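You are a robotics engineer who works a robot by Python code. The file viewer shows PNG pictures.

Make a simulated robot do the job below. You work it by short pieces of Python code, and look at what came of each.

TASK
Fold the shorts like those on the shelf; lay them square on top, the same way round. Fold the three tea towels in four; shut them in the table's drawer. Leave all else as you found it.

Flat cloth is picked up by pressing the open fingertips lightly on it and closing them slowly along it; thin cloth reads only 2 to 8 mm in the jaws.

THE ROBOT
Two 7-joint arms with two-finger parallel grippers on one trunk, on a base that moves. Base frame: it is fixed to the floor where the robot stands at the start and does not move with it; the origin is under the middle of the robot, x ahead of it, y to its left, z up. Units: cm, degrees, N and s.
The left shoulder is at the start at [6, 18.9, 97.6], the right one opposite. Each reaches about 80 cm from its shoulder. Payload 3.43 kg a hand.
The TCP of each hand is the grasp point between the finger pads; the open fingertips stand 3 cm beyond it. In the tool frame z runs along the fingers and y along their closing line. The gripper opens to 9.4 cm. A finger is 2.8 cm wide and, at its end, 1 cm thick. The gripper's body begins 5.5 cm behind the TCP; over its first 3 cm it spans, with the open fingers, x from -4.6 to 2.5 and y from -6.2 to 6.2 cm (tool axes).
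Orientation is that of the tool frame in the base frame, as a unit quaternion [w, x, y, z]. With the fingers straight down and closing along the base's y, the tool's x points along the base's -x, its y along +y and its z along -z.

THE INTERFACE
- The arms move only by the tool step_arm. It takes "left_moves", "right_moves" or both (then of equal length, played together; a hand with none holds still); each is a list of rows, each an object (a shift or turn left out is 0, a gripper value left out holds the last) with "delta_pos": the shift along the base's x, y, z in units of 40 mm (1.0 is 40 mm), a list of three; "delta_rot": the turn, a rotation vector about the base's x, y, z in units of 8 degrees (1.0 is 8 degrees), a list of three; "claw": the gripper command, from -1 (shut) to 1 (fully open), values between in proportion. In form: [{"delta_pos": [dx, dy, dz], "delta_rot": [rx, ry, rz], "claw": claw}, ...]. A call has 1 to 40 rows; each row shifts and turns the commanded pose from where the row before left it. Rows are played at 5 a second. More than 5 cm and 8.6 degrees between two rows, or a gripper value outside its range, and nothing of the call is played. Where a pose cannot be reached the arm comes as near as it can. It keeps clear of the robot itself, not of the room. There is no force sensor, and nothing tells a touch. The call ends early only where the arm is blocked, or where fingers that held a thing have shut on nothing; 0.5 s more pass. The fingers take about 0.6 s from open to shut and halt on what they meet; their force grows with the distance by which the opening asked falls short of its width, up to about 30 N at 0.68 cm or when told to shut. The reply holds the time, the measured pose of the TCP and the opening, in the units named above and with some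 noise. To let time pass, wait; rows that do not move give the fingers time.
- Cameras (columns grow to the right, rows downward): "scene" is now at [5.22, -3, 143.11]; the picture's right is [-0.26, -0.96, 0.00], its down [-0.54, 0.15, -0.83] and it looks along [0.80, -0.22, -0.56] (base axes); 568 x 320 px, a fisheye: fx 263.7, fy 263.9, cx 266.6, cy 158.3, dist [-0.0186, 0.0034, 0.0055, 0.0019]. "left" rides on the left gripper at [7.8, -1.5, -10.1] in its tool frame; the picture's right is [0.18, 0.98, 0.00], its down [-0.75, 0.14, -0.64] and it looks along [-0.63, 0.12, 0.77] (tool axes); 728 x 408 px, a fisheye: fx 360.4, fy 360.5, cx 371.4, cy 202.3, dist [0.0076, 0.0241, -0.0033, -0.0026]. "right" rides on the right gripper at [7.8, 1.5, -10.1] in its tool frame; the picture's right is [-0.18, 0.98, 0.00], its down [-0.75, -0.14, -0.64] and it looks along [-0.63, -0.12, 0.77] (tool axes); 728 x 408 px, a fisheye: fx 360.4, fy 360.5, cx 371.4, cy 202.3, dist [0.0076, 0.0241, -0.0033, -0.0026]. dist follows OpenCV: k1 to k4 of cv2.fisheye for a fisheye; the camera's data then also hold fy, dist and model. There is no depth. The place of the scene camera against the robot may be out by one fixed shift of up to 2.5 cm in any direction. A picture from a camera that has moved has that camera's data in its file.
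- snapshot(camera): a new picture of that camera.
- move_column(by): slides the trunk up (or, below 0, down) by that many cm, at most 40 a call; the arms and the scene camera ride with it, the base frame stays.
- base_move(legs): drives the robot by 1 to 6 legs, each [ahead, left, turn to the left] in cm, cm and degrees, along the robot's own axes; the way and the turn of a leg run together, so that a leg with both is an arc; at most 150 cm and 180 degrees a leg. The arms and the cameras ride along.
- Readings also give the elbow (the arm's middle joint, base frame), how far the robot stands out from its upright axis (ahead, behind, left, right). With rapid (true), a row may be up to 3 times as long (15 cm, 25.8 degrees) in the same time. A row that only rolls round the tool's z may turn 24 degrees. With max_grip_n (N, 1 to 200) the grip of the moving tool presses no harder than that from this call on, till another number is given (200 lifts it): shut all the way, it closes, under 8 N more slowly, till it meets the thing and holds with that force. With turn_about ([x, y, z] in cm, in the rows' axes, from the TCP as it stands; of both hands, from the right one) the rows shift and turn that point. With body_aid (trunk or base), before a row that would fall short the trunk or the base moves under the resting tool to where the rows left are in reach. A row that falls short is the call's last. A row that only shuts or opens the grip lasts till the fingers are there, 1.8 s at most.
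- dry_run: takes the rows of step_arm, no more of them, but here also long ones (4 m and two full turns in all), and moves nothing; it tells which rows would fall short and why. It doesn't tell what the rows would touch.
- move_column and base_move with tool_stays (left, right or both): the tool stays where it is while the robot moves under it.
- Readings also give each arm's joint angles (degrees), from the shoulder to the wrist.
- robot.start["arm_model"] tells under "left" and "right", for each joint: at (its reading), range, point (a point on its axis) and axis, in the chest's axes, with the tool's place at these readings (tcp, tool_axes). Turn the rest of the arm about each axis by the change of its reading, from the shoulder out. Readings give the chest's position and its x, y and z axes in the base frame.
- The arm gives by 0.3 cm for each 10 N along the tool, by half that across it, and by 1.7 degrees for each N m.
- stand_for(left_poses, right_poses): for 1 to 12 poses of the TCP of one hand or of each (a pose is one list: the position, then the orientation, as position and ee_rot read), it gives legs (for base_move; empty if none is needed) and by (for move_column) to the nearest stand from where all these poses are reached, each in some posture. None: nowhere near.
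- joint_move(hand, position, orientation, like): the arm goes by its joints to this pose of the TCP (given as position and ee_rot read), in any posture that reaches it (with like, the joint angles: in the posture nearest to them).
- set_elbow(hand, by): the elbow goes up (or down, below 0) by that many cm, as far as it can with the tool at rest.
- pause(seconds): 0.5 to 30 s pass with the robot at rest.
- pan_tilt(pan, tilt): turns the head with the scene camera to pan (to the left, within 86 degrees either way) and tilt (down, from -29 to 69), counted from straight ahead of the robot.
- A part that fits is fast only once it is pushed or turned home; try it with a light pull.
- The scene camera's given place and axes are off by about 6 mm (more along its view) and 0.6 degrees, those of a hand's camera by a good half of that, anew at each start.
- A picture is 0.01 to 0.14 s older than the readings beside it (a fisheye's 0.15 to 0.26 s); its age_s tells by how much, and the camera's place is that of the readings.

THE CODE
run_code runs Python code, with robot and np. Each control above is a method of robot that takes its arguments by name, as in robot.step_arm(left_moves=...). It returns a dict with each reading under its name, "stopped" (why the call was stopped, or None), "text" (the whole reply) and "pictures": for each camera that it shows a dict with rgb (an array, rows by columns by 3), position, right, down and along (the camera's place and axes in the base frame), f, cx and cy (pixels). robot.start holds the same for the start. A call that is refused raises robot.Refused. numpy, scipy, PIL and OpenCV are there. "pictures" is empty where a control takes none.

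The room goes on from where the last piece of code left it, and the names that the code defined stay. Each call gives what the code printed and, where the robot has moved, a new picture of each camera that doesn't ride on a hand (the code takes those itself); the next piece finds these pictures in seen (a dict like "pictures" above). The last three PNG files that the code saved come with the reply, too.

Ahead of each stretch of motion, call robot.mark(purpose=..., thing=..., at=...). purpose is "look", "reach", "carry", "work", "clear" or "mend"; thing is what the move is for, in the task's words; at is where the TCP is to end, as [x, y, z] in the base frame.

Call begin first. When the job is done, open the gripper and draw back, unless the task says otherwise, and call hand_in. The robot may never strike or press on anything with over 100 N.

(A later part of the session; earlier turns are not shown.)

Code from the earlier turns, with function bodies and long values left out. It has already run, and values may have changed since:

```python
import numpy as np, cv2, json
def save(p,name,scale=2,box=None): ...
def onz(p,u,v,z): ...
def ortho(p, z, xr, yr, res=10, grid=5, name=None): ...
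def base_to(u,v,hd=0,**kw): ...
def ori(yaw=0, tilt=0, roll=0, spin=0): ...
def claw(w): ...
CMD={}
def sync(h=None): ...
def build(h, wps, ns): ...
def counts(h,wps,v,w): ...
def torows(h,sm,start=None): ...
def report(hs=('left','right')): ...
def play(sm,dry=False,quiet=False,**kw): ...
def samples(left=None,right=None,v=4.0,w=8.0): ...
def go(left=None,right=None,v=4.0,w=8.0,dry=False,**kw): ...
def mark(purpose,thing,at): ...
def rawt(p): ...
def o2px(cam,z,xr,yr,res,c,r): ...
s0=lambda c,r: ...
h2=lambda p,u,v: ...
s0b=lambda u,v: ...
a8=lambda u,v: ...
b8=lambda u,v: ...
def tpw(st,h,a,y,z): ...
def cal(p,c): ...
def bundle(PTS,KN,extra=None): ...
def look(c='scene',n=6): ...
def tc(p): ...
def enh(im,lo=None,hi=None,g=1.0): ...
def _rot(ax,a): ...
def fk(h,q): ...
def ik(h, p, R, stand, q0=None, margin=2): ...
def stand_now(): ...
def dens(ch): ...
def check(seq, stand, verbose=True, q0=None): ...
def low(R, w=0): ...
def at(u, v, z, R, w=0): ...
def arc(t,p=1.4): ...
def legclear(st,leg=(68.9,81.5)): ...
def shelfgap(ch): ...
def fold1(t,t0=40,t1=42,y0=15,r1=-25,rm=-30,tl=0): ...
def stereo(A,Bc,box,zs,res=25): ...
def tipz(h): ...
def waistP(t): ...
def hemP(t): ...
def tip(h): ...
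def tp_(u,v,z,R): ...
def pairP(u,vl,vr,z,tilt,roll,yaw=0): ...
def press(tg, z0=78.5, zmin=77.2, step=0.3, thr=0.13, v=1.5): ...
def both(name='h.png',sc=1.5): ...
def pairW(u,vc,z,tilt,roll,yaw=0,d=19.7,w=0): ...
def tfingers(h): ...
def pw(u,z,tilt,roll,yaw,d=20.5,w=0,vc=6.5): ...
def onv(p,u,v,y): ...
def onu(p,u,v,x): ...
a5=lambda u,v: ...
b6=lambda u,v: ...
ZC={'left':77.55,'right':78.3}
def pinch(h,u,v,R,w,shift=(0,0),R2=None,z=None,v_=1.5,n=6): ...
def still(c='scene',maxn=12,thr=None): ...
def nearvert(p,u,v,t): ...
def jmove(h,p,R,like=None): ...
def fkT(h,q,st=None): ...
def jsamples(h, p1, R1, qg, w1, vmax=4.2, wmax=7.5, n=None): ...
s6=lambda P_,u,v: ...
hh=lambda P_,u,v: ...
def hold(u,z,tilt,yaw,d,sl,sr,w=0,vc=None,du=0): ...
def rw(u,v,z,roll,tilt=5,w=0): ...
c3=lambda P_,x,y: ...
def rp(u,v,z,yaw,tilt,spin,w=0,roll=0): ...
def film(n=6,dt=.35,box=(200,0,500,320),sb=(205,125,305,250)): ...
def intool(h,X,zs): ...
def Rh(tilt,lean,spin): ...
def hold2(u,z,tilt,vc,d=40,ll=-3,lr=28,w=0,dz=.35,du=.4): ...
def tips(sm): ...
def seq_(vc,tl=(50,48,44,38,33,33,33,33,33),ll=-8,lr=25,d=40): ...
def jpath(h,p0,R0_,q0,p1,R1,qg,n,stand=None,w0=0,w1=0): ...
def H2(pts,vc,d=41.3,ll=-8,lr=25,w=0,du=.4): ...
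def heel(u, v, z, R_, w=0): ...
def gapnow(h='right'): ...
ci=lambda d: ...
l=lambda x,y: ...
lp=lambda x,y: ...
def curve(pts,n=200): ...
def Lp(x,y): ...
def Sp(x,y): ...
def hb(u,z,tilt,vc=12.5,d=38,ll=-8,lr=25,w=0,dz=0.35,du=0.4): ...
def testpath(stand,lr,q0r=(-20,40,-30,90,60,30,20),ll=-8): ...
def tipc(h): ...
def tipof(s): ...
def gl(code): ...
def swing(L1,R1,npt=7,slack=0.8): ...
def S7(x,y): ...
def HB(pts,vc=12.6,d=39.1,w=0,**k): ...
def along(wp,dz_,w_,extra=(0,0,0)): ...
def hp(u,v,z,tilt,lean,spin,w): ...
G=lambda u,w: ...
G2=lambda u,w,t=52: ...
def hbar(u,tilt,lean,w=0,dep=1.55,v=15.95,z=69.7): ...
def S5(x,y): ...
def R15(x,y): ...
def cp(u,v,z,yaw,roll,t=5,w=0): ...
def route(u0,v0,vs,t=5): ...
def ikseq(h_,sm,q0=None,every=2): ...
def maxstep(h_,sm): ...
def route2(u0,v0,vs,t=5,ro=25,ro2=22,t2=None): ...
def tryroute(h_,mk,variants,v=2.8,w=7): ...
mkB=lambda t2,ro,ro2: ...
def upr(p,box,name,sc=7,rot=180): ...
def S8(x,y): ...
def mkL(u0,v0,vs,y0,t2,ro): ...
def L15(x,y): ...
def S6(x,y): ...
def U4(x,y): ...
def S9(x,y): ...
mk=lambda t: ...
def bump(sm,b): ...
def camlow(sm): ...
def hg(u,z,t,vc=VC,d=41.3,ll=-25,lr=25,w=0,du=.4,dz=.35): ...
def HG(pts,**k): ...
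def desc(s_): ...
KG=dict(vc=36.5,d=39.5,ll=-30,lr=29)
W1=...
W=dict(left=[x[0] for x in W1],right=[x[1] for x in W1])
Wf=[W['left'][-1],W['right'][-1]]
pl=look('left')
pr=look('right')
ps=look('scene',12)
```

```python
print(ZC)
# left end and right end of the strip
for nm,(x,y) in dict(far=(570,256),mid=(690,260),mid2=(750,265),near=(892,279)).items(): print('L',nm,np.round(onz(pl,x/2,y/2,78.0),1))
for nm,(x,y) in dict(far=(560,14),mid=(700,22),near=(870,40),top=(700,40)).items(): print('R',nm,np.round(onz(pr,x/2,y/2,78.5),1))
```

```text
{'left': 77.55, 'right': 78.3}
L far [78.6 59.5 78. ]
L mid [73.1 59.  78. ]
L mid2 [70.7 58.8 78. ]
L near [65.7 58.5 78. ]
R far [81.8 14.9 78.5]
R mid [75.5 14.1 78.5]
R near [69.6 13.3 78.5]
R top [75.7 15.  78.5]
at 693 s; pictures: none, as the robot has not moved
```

```python
def arcL(t0,t1,rf): 
    return [cp(73.3,56.2,77.8,4,-4,t0),cp(73.5,53,86,4,2,t0+2),cp(74,45,93,4,8,t0+4),cp(74.6,36,94,4,12,(t0+t1)/2),cp(75.3,25,89,4,rf-4,t1),cp(75.9,16.3,80.4,4,rf,t1),cp(75.5,12,84,4,rf,t1)]
for st in [(17,25,0,119.2),(17,22,0,119.2),(17,22,0,114),(17,24,0,112),(17,20,0,114)]:
  for t0,t1,rf in [(8,20,20)]:
    q_=[0,50,20,90,5,20,0];out=[]
    for W_ in arcL(t0,t1,rf):
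        q_,e,ch=ik('left',W_[0],W_[1],st,q_);out.append((int(q_[3]),round(e,1)))
    print(st,out,q_.round())
# two-hand poses
for st in [(17,24,0,119.2),(17,24,0,114),(17,24,0,110)]:
  print(st)
  for nm,(u_,z_,t_) in dict(pick=(75,78,10),lift=(70,88,15),mid=(56,86,15),back=(61,67.5,28),front=(46,67.5,5)).items():
    for h_,v_,ro in (('left',33,-10),('right',17,10)):
        W_=cp(u_,v_,z_,0,ro,t_);q_,e,ch=ik(h_,W_[0],W_[1],st,[0,40,20,100,5,20,0]);print('  ',nm,h_,q_.round().astype(int).tolist(),round(e,1),'elbow',ch[2].round())
```

```text
(17, 25, 0, 119.2) [(61, 0.0), (75, 0.0), (81, 0.0), (76, 0.0), (61, 0.0), (35, 1.6), (39, 2.8)] [-41.  90.  -5.  39. -34.  53.  60.]
(17, 22, 0, 119.2) [(58, 0.0), (73, 0.0), (81, 0.0), (77, 0.0), (65, 0.0), (42, 0.5), (42, 1.7)] [-39.  89.  -5.  43. -35.  53.  59.]
(17, 22, 0, 114) [(65, 0.0), (77, 0.0), (83, 0.0), (80, 0.0), (69, 0.0), (52, 0.4), (50, 1.8)] [-39.  80.  -5.  51. -34.  53.  59.]
(17, 24, 0, 112) [(69, 0.0), (79, 0.0), (83, 0.0), (79, 0.0), (68, 0.0), (53, 1.1), (51, 2.6)] [-40.  78.  -5.  52. -34.  53.  59.]
(17, 20, 0, 114) [(63, 0.0), (76, 0.0), (83, 0.0), (81, 0.0), (72, 0.0), (45, 0.0), (56, 1.1)] [-37.  83. -12.  56. -35.  53.  58.]
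(17, 24, 0, 119.2)
   pick left [-7, 72, 13, 63, 23, 22, -13] 0.0 elbow [ 54.  39. 122.]
   pick right [-9, 73, 13, 62, 22, 22, -9] 0.0 elbow [ 54.  10. 122.]
   lift left [-8, 42, 27, 85, 40, 12, -29] 0.0 elbow [ 49.  39. 133.]
   lift right [-11, 44, 25, 86, 37, 11, -23] 0.0 elbow [ 49.  10. 133.]
   mid left [-12, -5, 93, 71, 53, 8, -38] 0.0 elbow [ 37.  40. 132.]
   mid right [-16, -4, 92, 70, 47, 7, -28] 0.0 elbow [ 37.   9. 132.]
   back left [-13, 56, 78, 42, -6, -25, 22] 0.0 elbow [ 45.  38. 115.]
   back right [-17, 58, 74, 45, -1, -26, 21] 0.0 elbow [ 45.  12. 115.]
   front left [-15, 41, 93, 48, 139, 13, -123] 0.0 elbow [ 42.  38. 118.]
   front right [-20, 41, 93, 47, 140, 12, -119] 0.0 elbow [ 41.  12. 118.]
(17, 24, 0, 114)
   pick left [-7, 64, 13, 70, 21, 24, -11] 0.0 elbow [ 53.  39. 121.]
   pick right [-9, 64, 12, 69, 20, 24, -8] 0.0 elbow [ 53.  10. 121.]
   lift left [-8, 38, 20, 93, 29, 15, -18] 0.0 elbow [ 48.  39. 132.]
   lift right [-11, 39, 18, 92, 26, 15, -12] 0.0 elbow [ 48.  10. 132.]
   mid left [-12, -7, 77, 88, 49, 8, -34] 0.0 elbow [ 37.  40. 132.]
   mid right [-16, -4, 74, 88, 47, 7, -28] 0.0 elbow [ 37.   9. 132.]
   back left [-13, 39, 86, 47, -7, -22, 22] 0.0 elbow [ 43.  38. 114.]
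   back right [-17, 42, 81, 52, -1, -24, 21] 0.0 elbow [ 44.  12. 114.]
   front left [-15, 26, 93, 63, 137, 12, -121] 0.0 elbow [ 41.  38. 118.]
   front right [-20, 26, 93, 61, 138, 11, -117] 0.0 elbow [ 41.  12. 118.]
(17, 24, 0, 110)
   pick left [-7, 58, 12, 74, 20, 26, -9] 0.0 elbow [ 52.  39. 121.]
   pick right [-9, 59, 11, 73, 18, 26, -6] 0.0 elbow [ 52.  10. 120.]
   lift left [-8, 34, 16, 95, 23, 19, -11] 0.0 elbow [ 46.  40. 131.]
   lift right [-11, 35, 15, 95, 21, 19, -6] 0.0 elbow [ 46.  10. 131.]
   mid left [-12, -3, 59, 102, 48, 8, -33] 0.0 elbow [ 37.  40. 132.]
   mid right [-16, -1, 56, 103, 46, 7, -27] 0.0 elbow [ 37.   9. 132.]
   back left [-13, 26, 92, 51, -8, -19, 24] 0.0 elbow [ 42.  39. 114.]
   back right [-17, 29, 86, 56, -2, -21, 21] 0.0 elbow [ 43.  11. 114.]
   front left [-15, 14, 93, 72, 128, 11, -112] 0.0 elbow [ 40.  38. 118.]
   front right [-20, 14, 93, 71, 128, 10, -107] 0.0 elbow [ 40.  11. 117.]
at 693 s; pictures: none, as the robot has not moved
```

```python
ps=look('scene')
for x,y in [(990,428),(1040,500),(1100,680),(1130,790)]: print(np.round(onz(ps,x/2.5,y/2.5,0),1))
q_,e,ch=ik('right',CMD['right'][0],CMD['right'][1],stand_now()); print(ch.round())
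st=(17,21,0,119.2);q_=[0,50,20,90,5,20,0]
for W_ in arcL(8,20,14):
    q_,e,ch=ik('left',W_[0],W_[1],st,q_);print(q_.round(),round(e,1))
```

```text
[120.  -83.3   0. ]
[ 90.5 -89.6   0. ]
[ 30.  -85.5   0. ]
[ -4.3 -83.9   0. ]
[[ 24.  21. 119.]
 [ 34.  15. 131.]
 [ 48.   7. 130.]
 [ 53.   4. 122.]
 [ 57.   1. 105.]
 [ 60.   5. 100.]
 [ 67.  11.  90.]
 [ 68.  13.  88.]]
[ 21.  76.  10.  58.  12.  30. -27.] 0.0
[ 14.  59.  13.  73.  -0.  25. -10.] 0.0
[  2.  47.  14.  81. -18.  27.  17.] 0.0
[-11.  47.  15.  78. -28.  33.  37.] 0.0
[-23.  55.  17.  70. -38.  30.  57.] 0.0
[-33.  84.   6.  42. -33.  45.  58.] 0.0
[-37.  86.   1.  37. -30.  53.  56.] 0.0
at 693 s; pictures: none, as the robot has not moved
```

```python
mark('reach','green tea towel',(73,58.2,83))
base_to(17,21,tool_stays='left'); sync(); report()
RL=ori(4,8,-4)
Wp=(at(73.3,58.2,81.0,RL,5.6),RL,5.6)
sm=jsamples('left',Wp[0],Wp[1],[21,70,10,62,12,30,-27],5.6)
print([desc(s)[0] for s in sm],maxstep('left',sm))
r=play({'left':sm},dry=True)
```

```text
base [17.  20.6  0. ] -0.2 None
left [64.73 61.62 88.96] off [0. 0. 0.] 0.0 w 2.59 q [45.3, 62.0, 15.9, 76.3, 64.3, 49.7, -18.0]
right [66.17 -7.74 89.85] off [0. 0. 0.] 0.0 w 2.52 q [30.5, 45.4, 34.8, 83.0, -94.8, -41.6, -28.0]
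left q [ 23.  72.   9.  60.  12.  33. -28.] rows 12
[[66.2, 59.5, 86.0], [66.3, 59.0, 85.2], [66.5, 58.7, 84.4], [66.8, 58.5, 83.8], [67.1, 58.4, 83.2], [67.6, 58.3, 82.7], [68.2, 58.3, 82.3], [69.0, 58.3, 81.9], [69.9, 58.4, 81.7], [70.9, 58.4, 81.5], [72.0, 58.3, 81.4], [73.3, 58.2, 81.5]] (np.float64(1.3), np.float64(7.1))
dry 12 every row is in reach
at 698 s; pictures: scene
```

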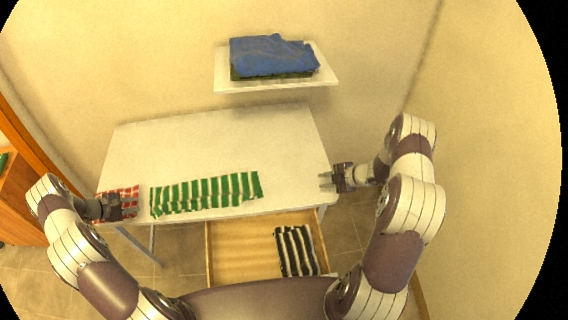

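```python
play({'left':bump(sm,(0,0,2.5))})
pl=look('left'); save(pl,'l.png',2)
ortho(pl,78.1,(62,86),(46,68),36,2,'o.png')
```

```text
left [72.87 58.34 84.45] off [ 0.   -0.04  0.03] 0.2 w 5.67 q [23.2, 71.0, 9.4, 61.1, 12.1, 32.8, -28.6]
at 701 s; pictures: scene, l.png, o.png
```

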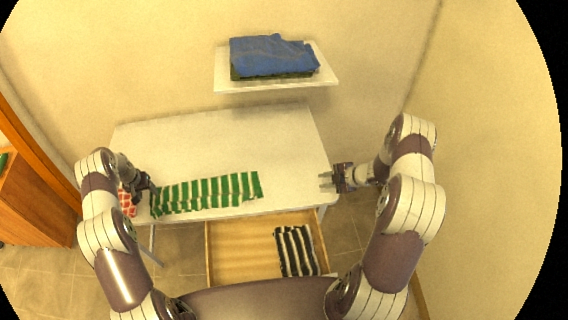

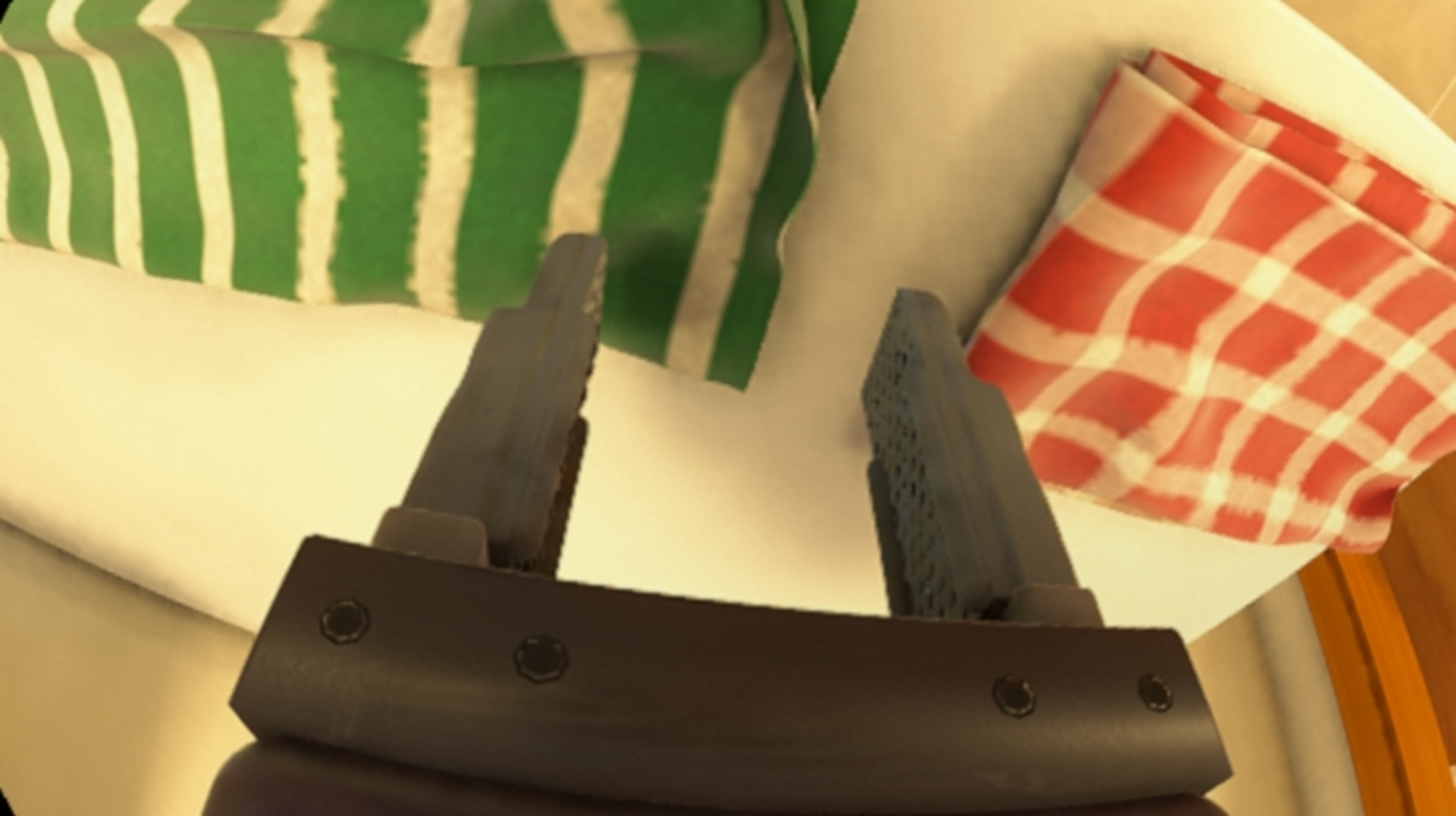

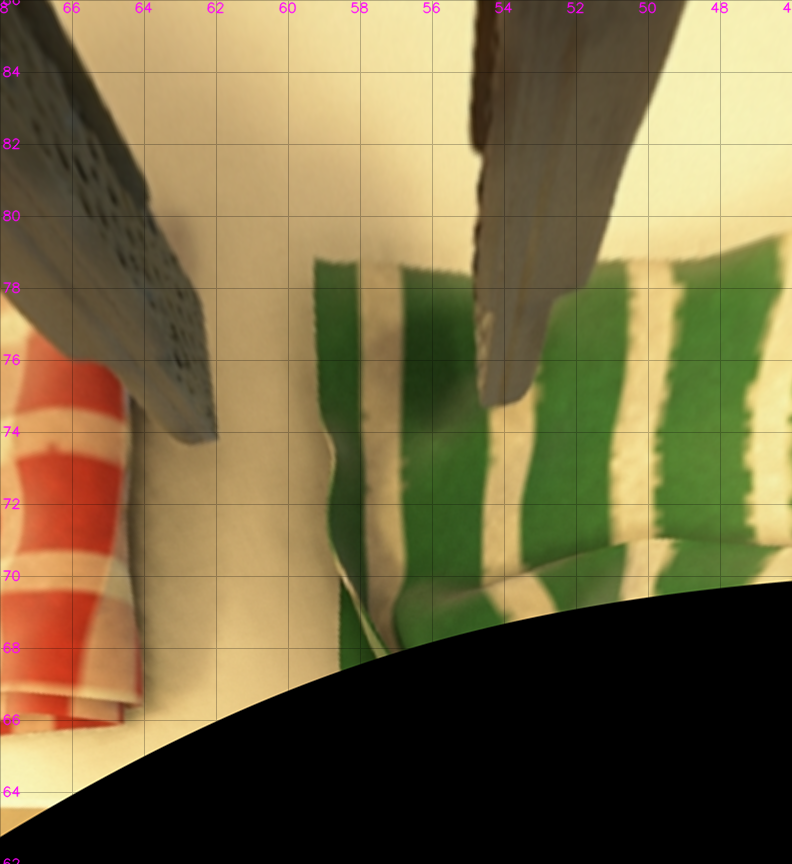

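```python
go(left=[(at(73.0,58.0,78.6,RL,5.6),RL,5.6)],v=2,quiet=True)
zz=press({'left':(73.0,58.0,RL,5.6)},77.9,77.0,step=.25,thr=.22)
PW=pinch('left',73.0,58.0,RL,5.6,shift=(0.15,-2.2),z=zz['left']-.05)
go(left=PW[1:])
pl=look('left'); save(pl,'l.png',2)
```

```text
left 77.9 77.98 [-0.02  0.    0.1 ] | 
left 77.65 77.61 [-0.04 -0.06 -0.02] | 
left 77.4 77.54 [-0.07 -0.04  0.16] | 
left 77.15 77.54 [-0.05 -0.05  0.38] | 
left [72.82 56.04 80.89] off [0.1  0.07 0.55] 0.2 w 0.53 q [20.6, 75.1, 10.6, 59.0, 12.3, 29.3, -26.6]
at 710 s; pictures: scene, l.png
```

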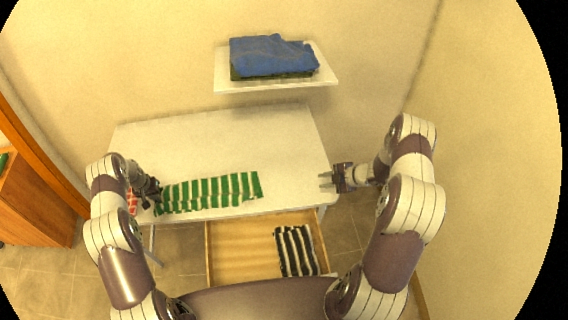

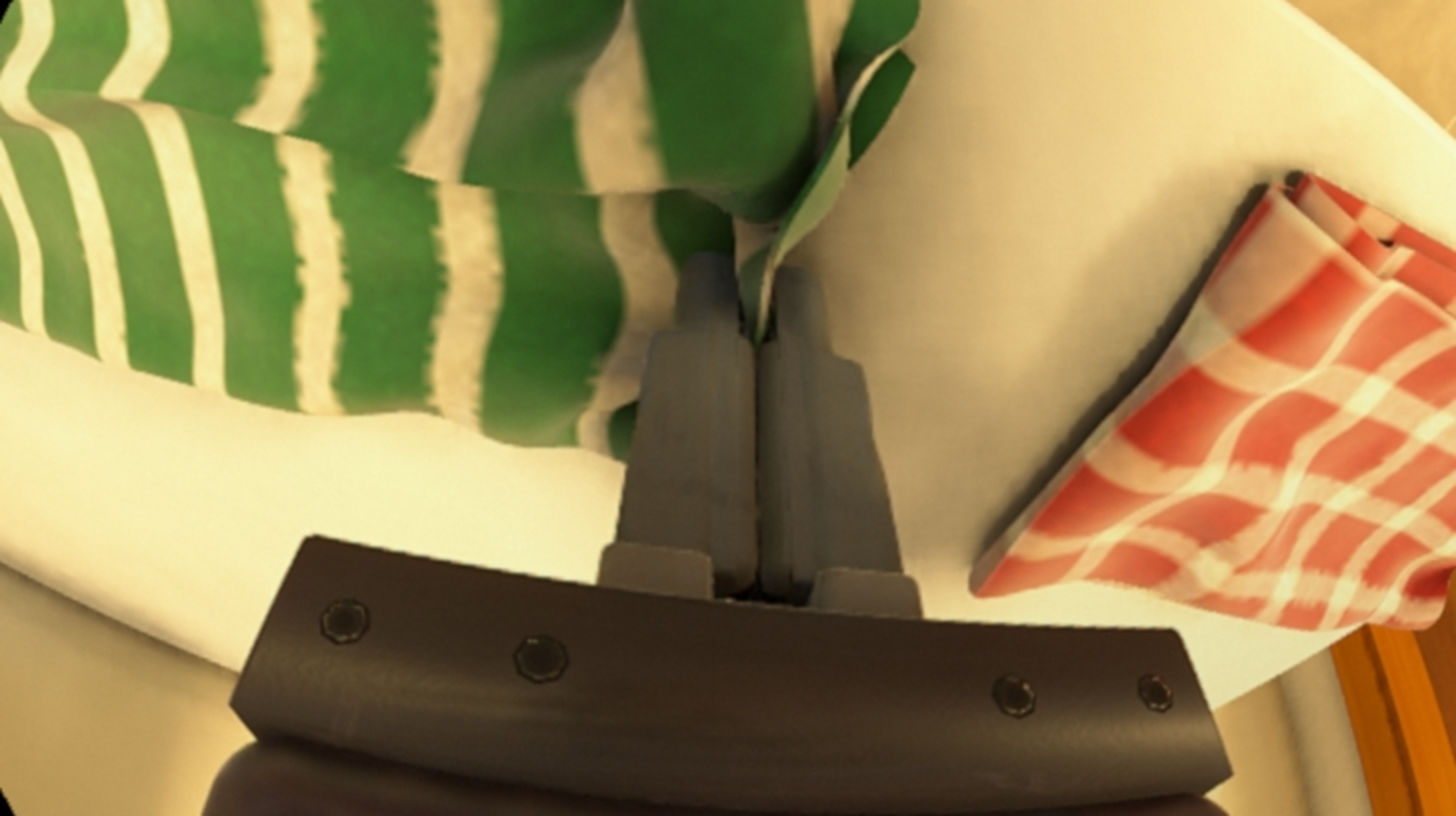

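```python
mark('work','green tea towel',(75.7,16.4,80.4))
go(left=[cp(73.1,55,81,4,-3,9),cp(73.3,52,86.5,4,2,10)],v=2.2)
pl=look('left'); save(pl,'l.png',2)
ps=look('scene'); upr(ps,(110,140,290,240),'s.png',7,0)
```

```text
left [72.78 51.75 89.49] off [-0.01 -0.11  0.04] 0.4 w 0.21 q [13.6, 56.5, 14.1, 75.1, -0.8, 24.3, -8.9]
at 712 s; pictures: scene, l.png, s.png
```

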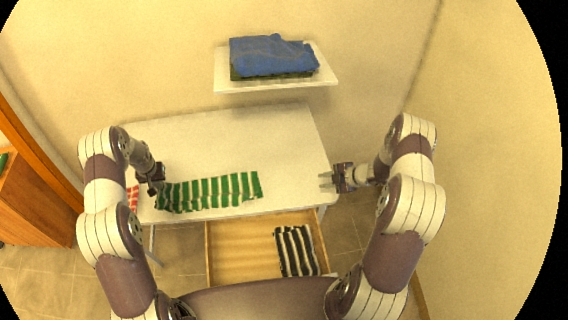

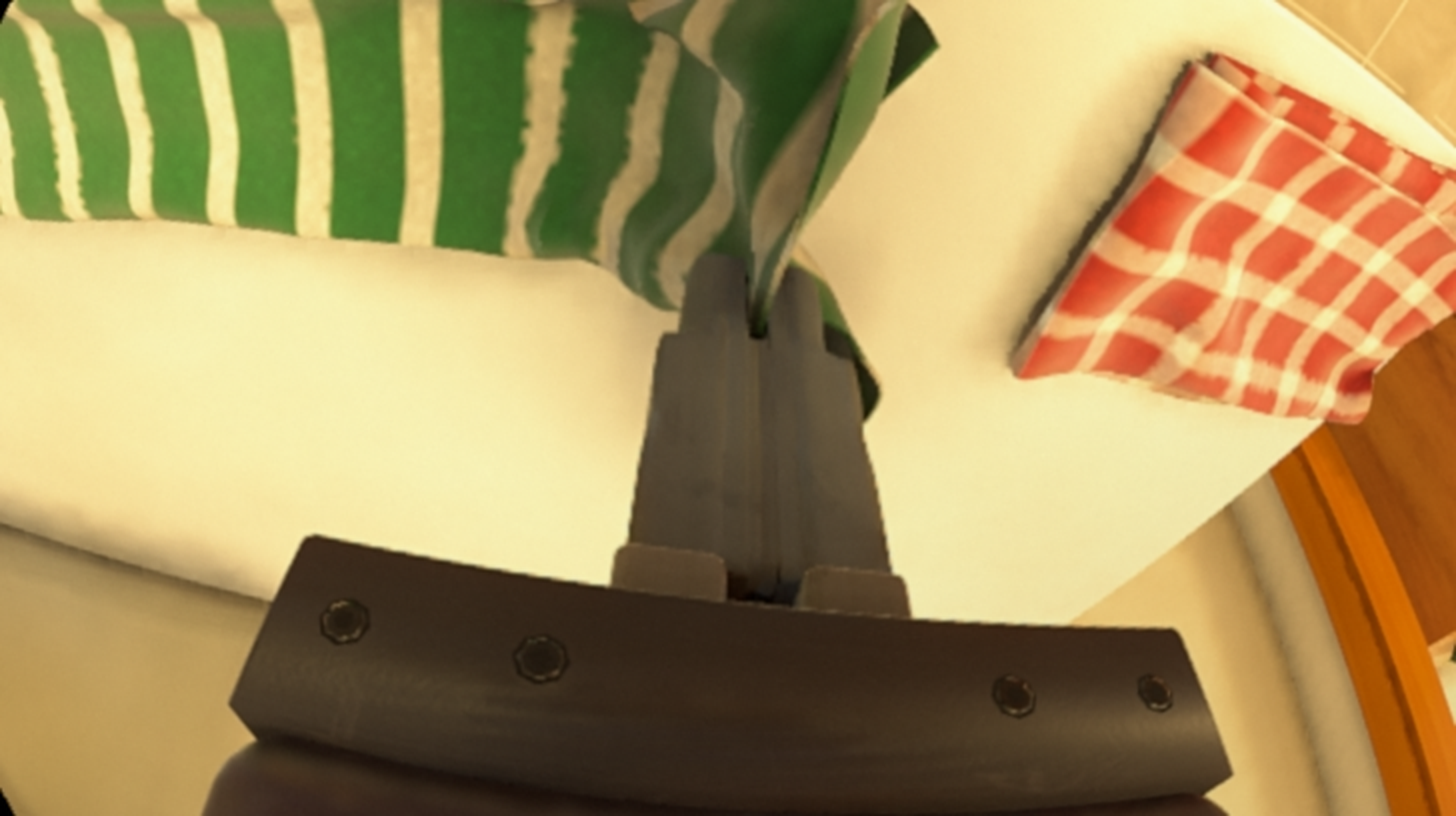

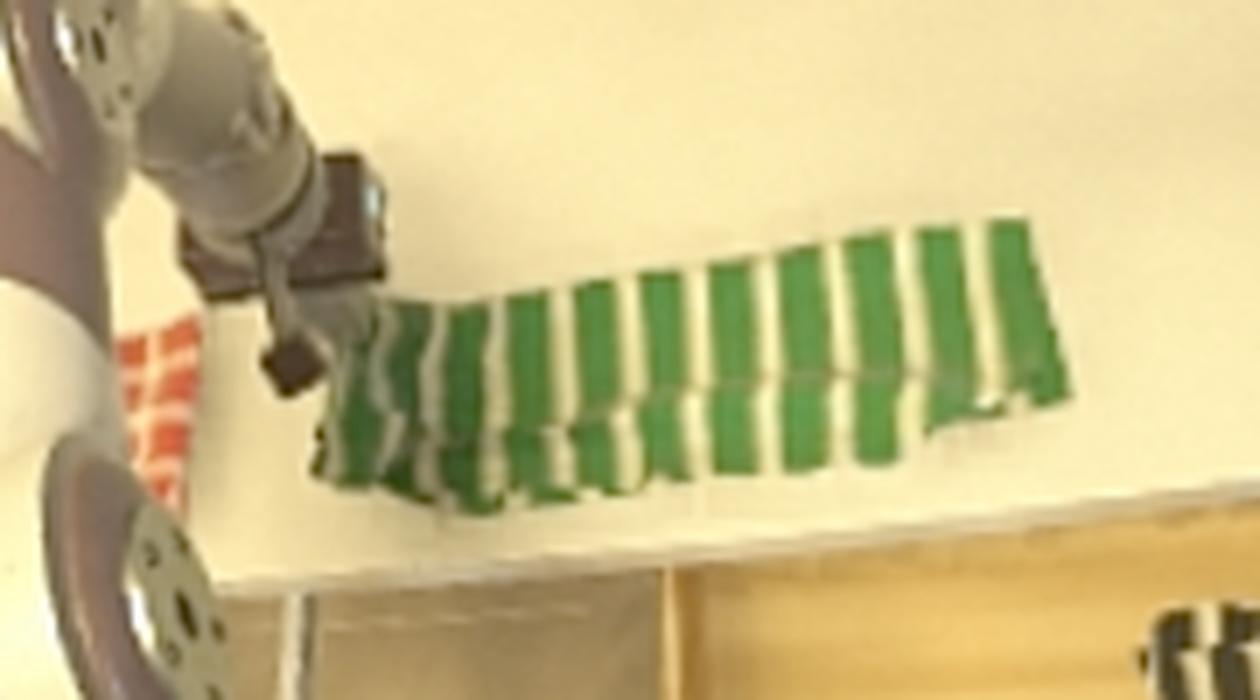

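```python
for z in (77.8,80,82,84): print(z,np.round(onz(pl,938/2,45/2,z),1),np.round(onz(pl,878/2,398/2,z),1))
upr(pl,(300,0,520,230),'l2.png',5,0)
ps=look('scene',12); upr(ps,(130,165,210,225),'s.png',14,0)
```

```text
77.8 [69.4 56.5 77.8] [84.1 60.5 77.8]
80 [68.7 55.7 80. ] [81.7 59.2 80. ]
82 [68.1 55.  82. ] [79.6 58.1 82. ]
84 [67.5 54.2 84. ] [77.5 56.9 84. ]
at 712 s; pictures: l2.png, s.png
```

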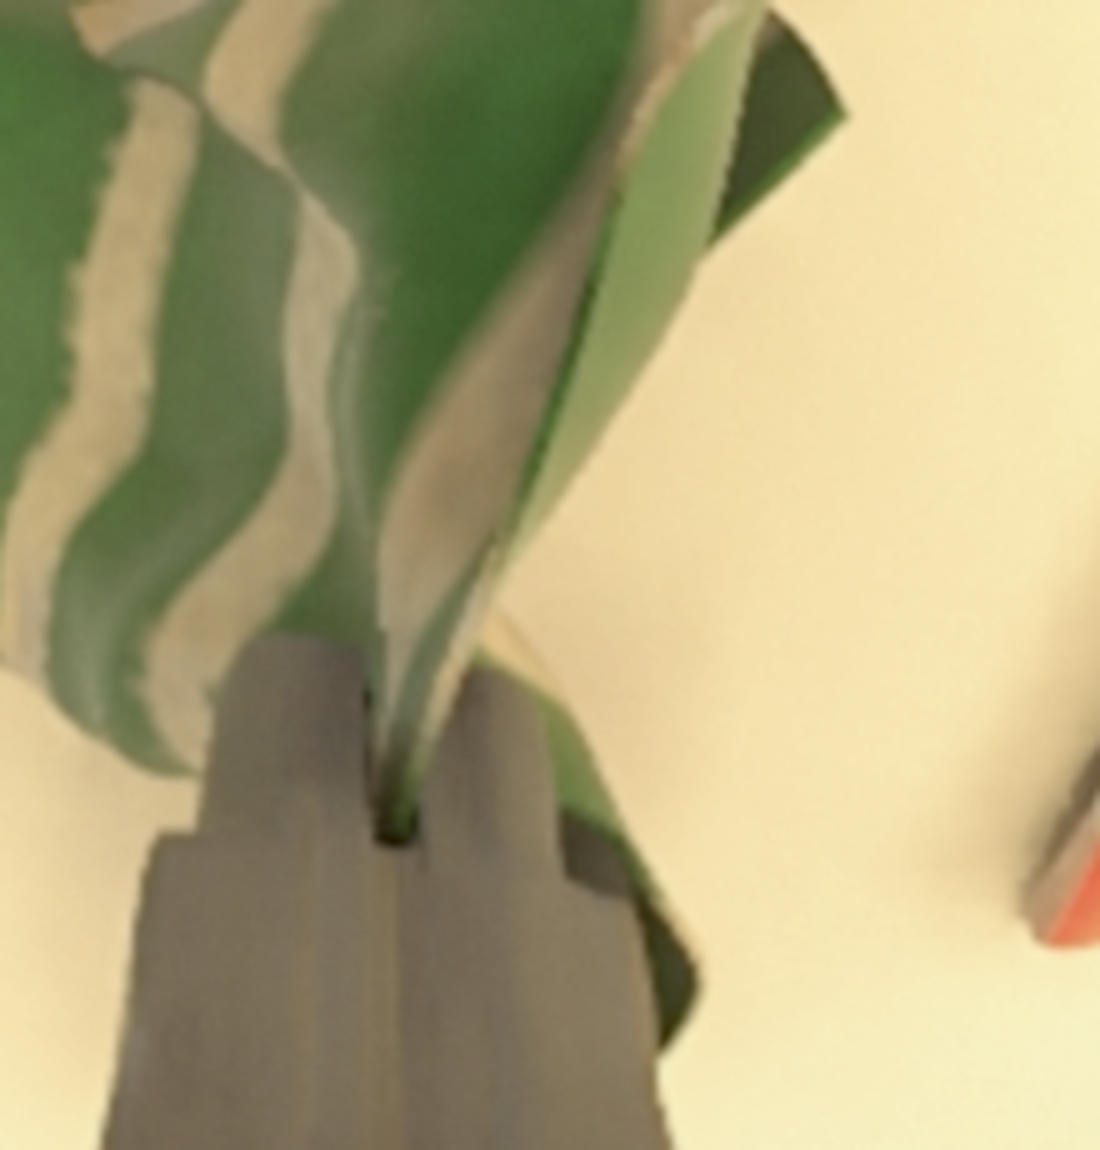

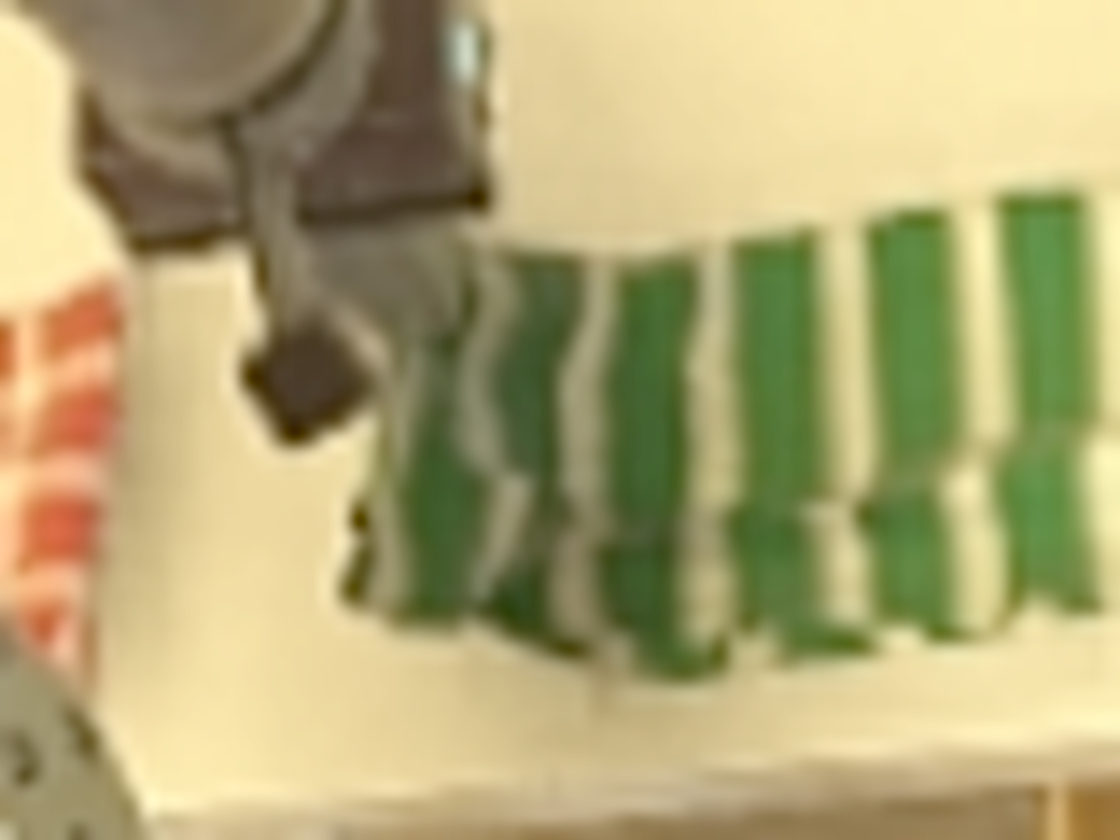

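```python
mark('mend','green tea towel',(73,56.3,79.5))
go(left=[cp(72.9,54.8,83,4,-1,9),cp(72.6,56.3,79.6,4,-4,8)],v=1.3)
pl=look('left'); save(pl,'l.png',2)
ps=look('scene',12); upr(ps,(130,165,210,225),'s.png',14,0)
```

```text
left [72.17 56.39 82.57] off [ 0.   -0.08  0.01] 0.3 w 0.21 q [21.3, 70.7, 12.1, 62.3, 12.6, 29.1, -27.6]
at 714 s; pictures: scene, l.png, s.png
```

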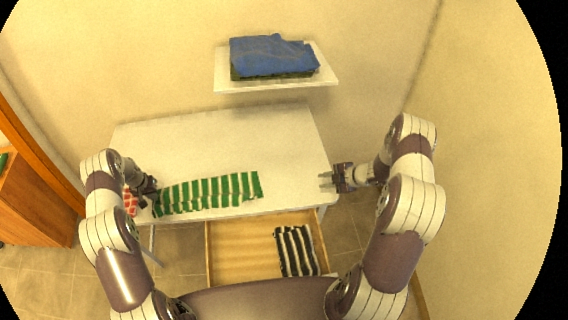

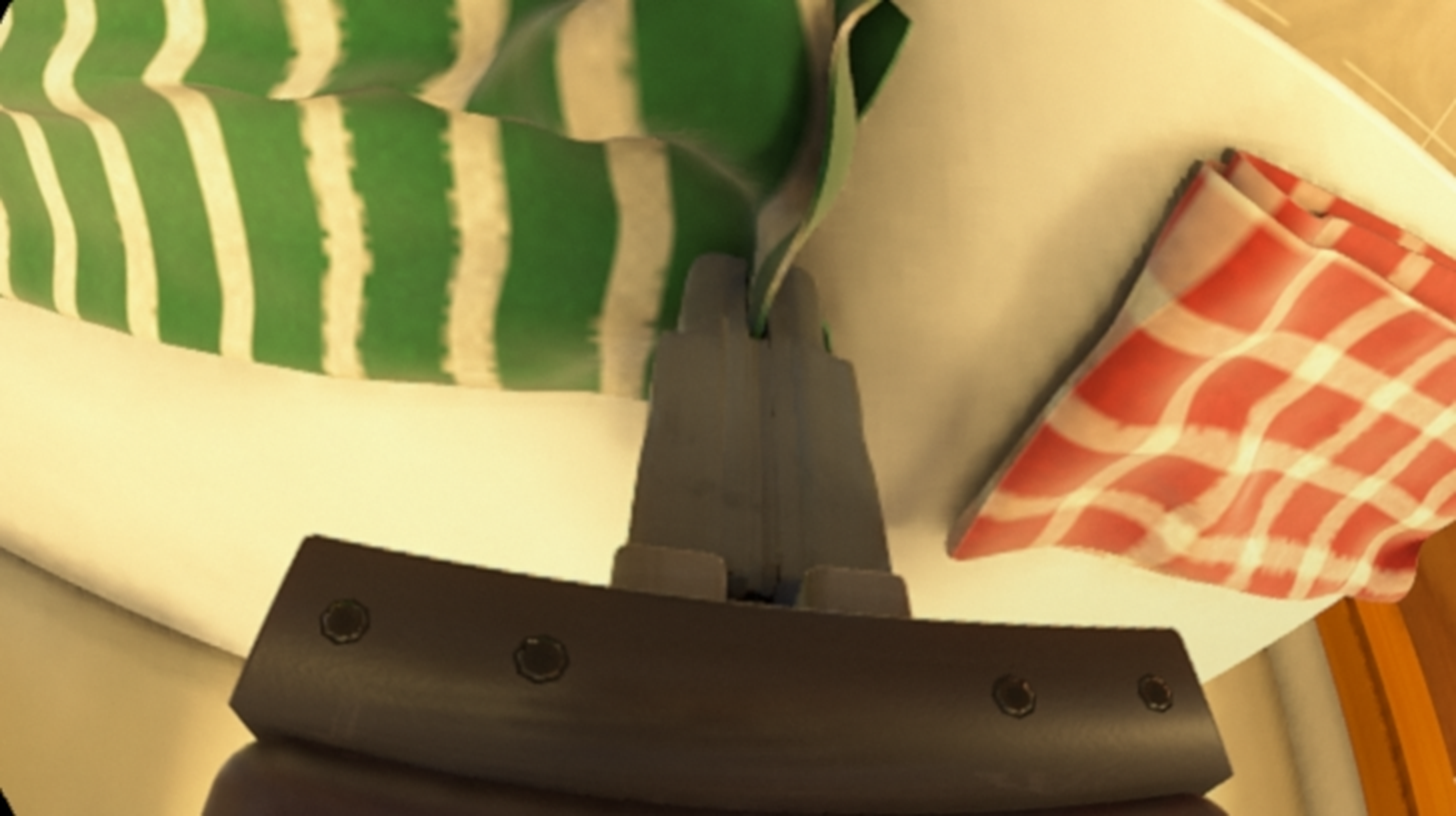

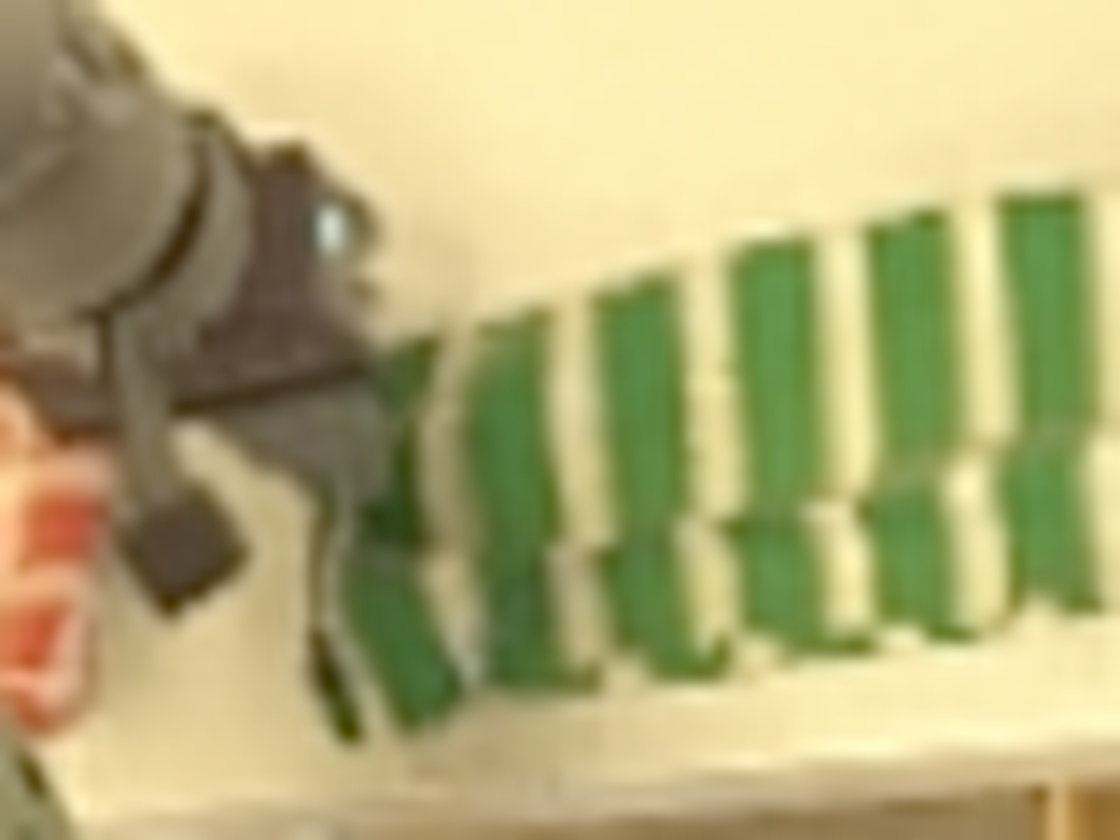

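```python
RL=ori(4,1.5,-6)
go(left=[(at(72.8,57.8,79.4,ori(4,6,-4),4.0),ori(4,6,-4),4.0,None,3),(at(73.8,58.4,80.0,RL,5.4),RL,5.4,None,2)],v=1.5)
pl=look('left'); save(pl,'l.png',2)
ortho(pl,78.0,(64,84),(48,66),40,2,'o.png')
```

```text
left [73.7  58.71 83.36] off [-0.    0.01 -0.05] 0.3 w 5.42 q [23.0, 81.6, 3.3, 47.8, 8.4, 47.9, -24.4]
at 715 s; pictures: scene, l.png, o.png
```

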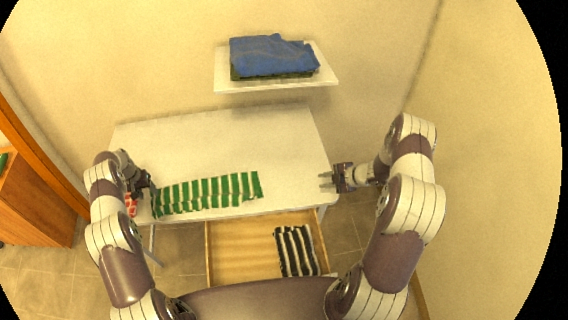

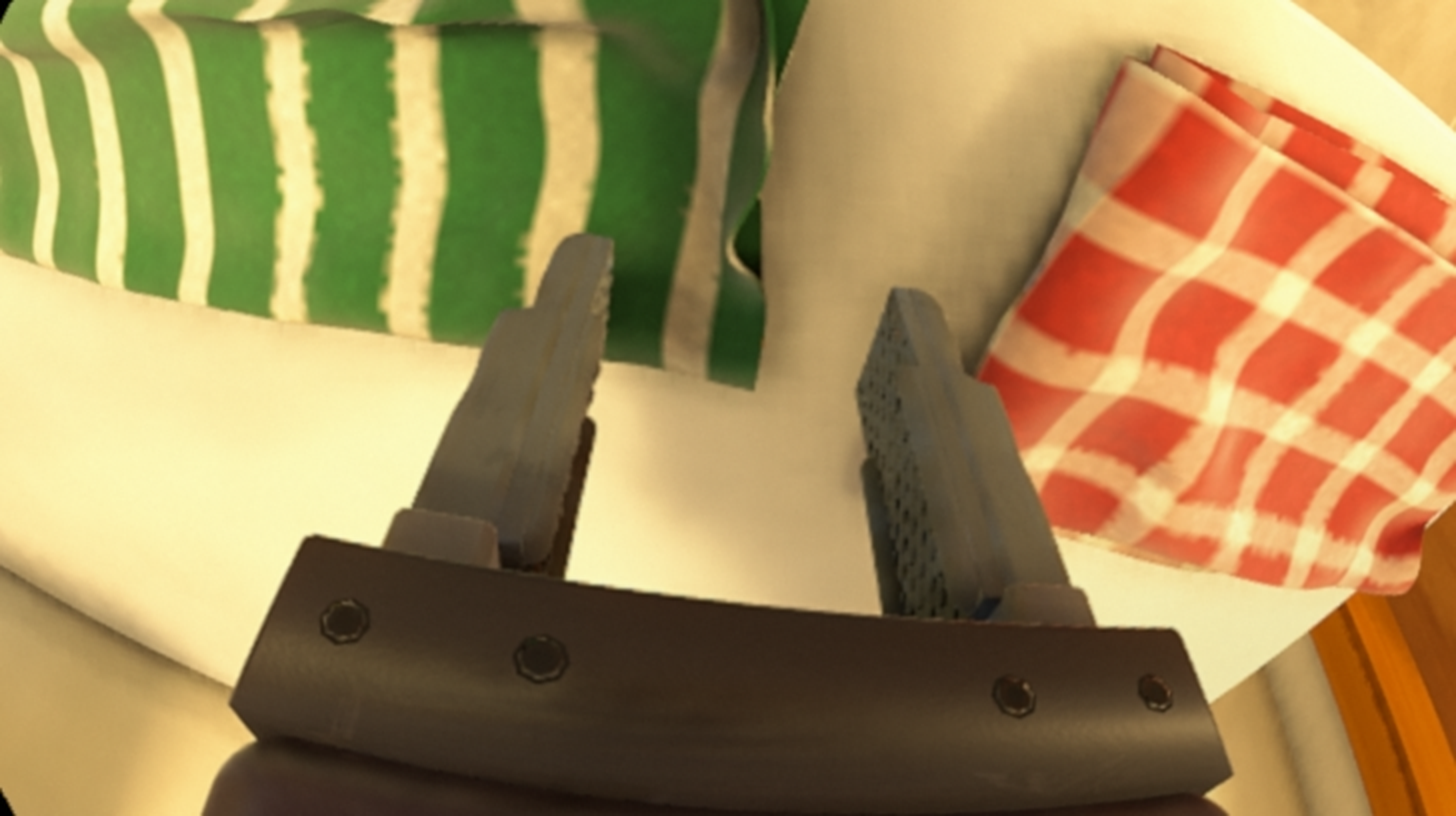

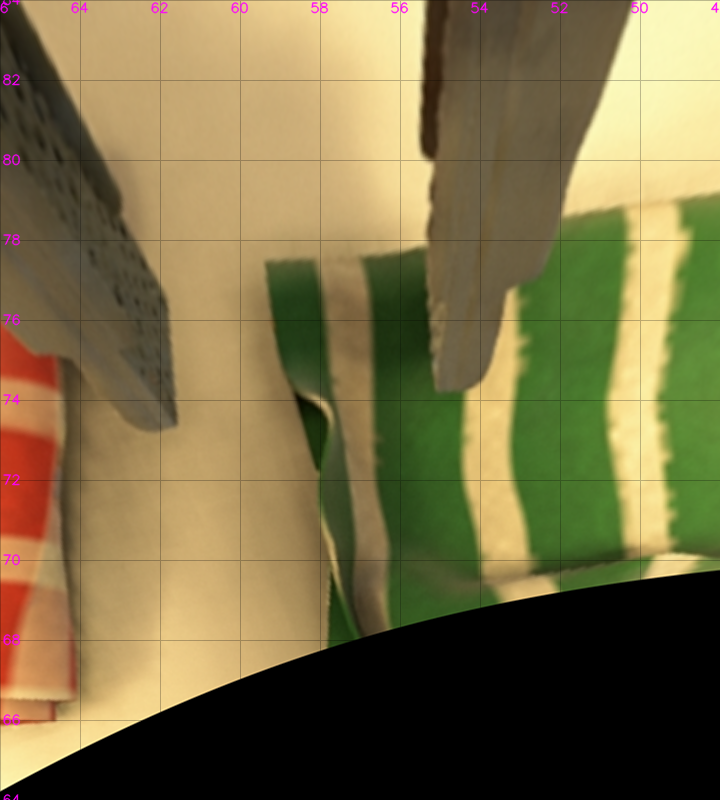

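```python
RL=ori(7,1.5,-6)
go(left=[(at(73.6,56.9,78.5,RL,5.4),RL,5.4)],v=1.2,quiet=True)
zz=press({'left':(73.6,56.9,RL,5.4)},77.65,77.0,step=.25,thr=.25)
z_=zz['left']
go(left=[(at(73.75,55.9,z_,RL,3.2),RL,3.2,None,4)])
pl=look('left'); save(pl,'l.png',2)
```

```text
left 77.65 77.69 [ 0.01 -0.03  0.03] | 
left 77.4 77.55 [ 0.   -0.06  0.14] | 
left 77.15 77.56 [ 0.   -0.06  0.38] | 
left [73.57 56.4  80.8 ] off [-0.06  0.2   0.36] 0.8 w 3.25 q [20.4, 83.4, 4.7, 47.8, 7.7, 44.0, -19.0]
at 719 s; pictures: scene, l.png
```

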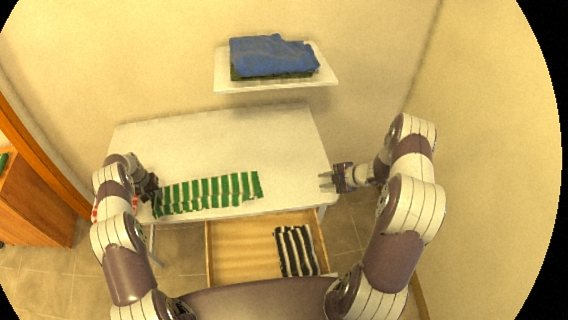

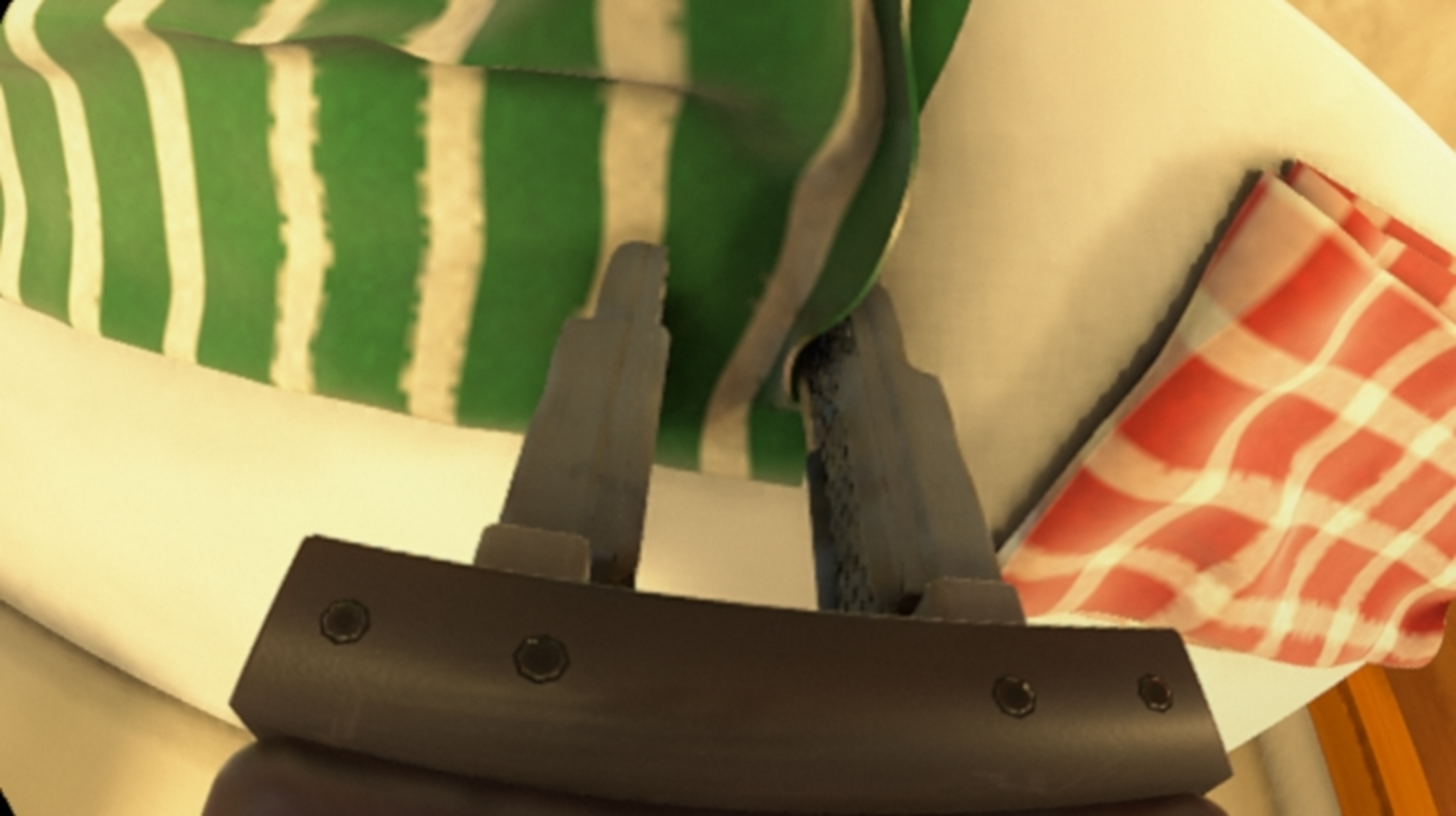

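```python
go(left=[(at(73.9,54.7,z_,RL,.4),RL,.4,None,5),(None,None,0,None,1)])
pl0=look('left'); save(pl0,'l0.png',2)
mark('work','green tea towel',(77,17.4,80.4))
go(left=[cp(74,54,81,7,-4,5),cp(74.2,51.5,86,6,1,10)],v=2.0)
pl=look('left'); save(pl,'l.png',2)
ps=look('scene'); upr(ps,(110,140,290,240),'s.png',7,0)
```

```text
left [73.83 55.03 80.74] off [0.05 0.03 0.45] 0.3 w 0.24 q [19.3, 83.4, 4.8, 47.9, 8.8, 44.2, -18.7]
left [73.65 51.34 89.02] off [-0.04 -0.06  0.07] 0.2 w 0.24 q [13.3, 58.0, 14.4, 71.9, 1.1, 25.7, -8.3]
at 723 s; pictures: scene, l0.png, l.png, s.png
```

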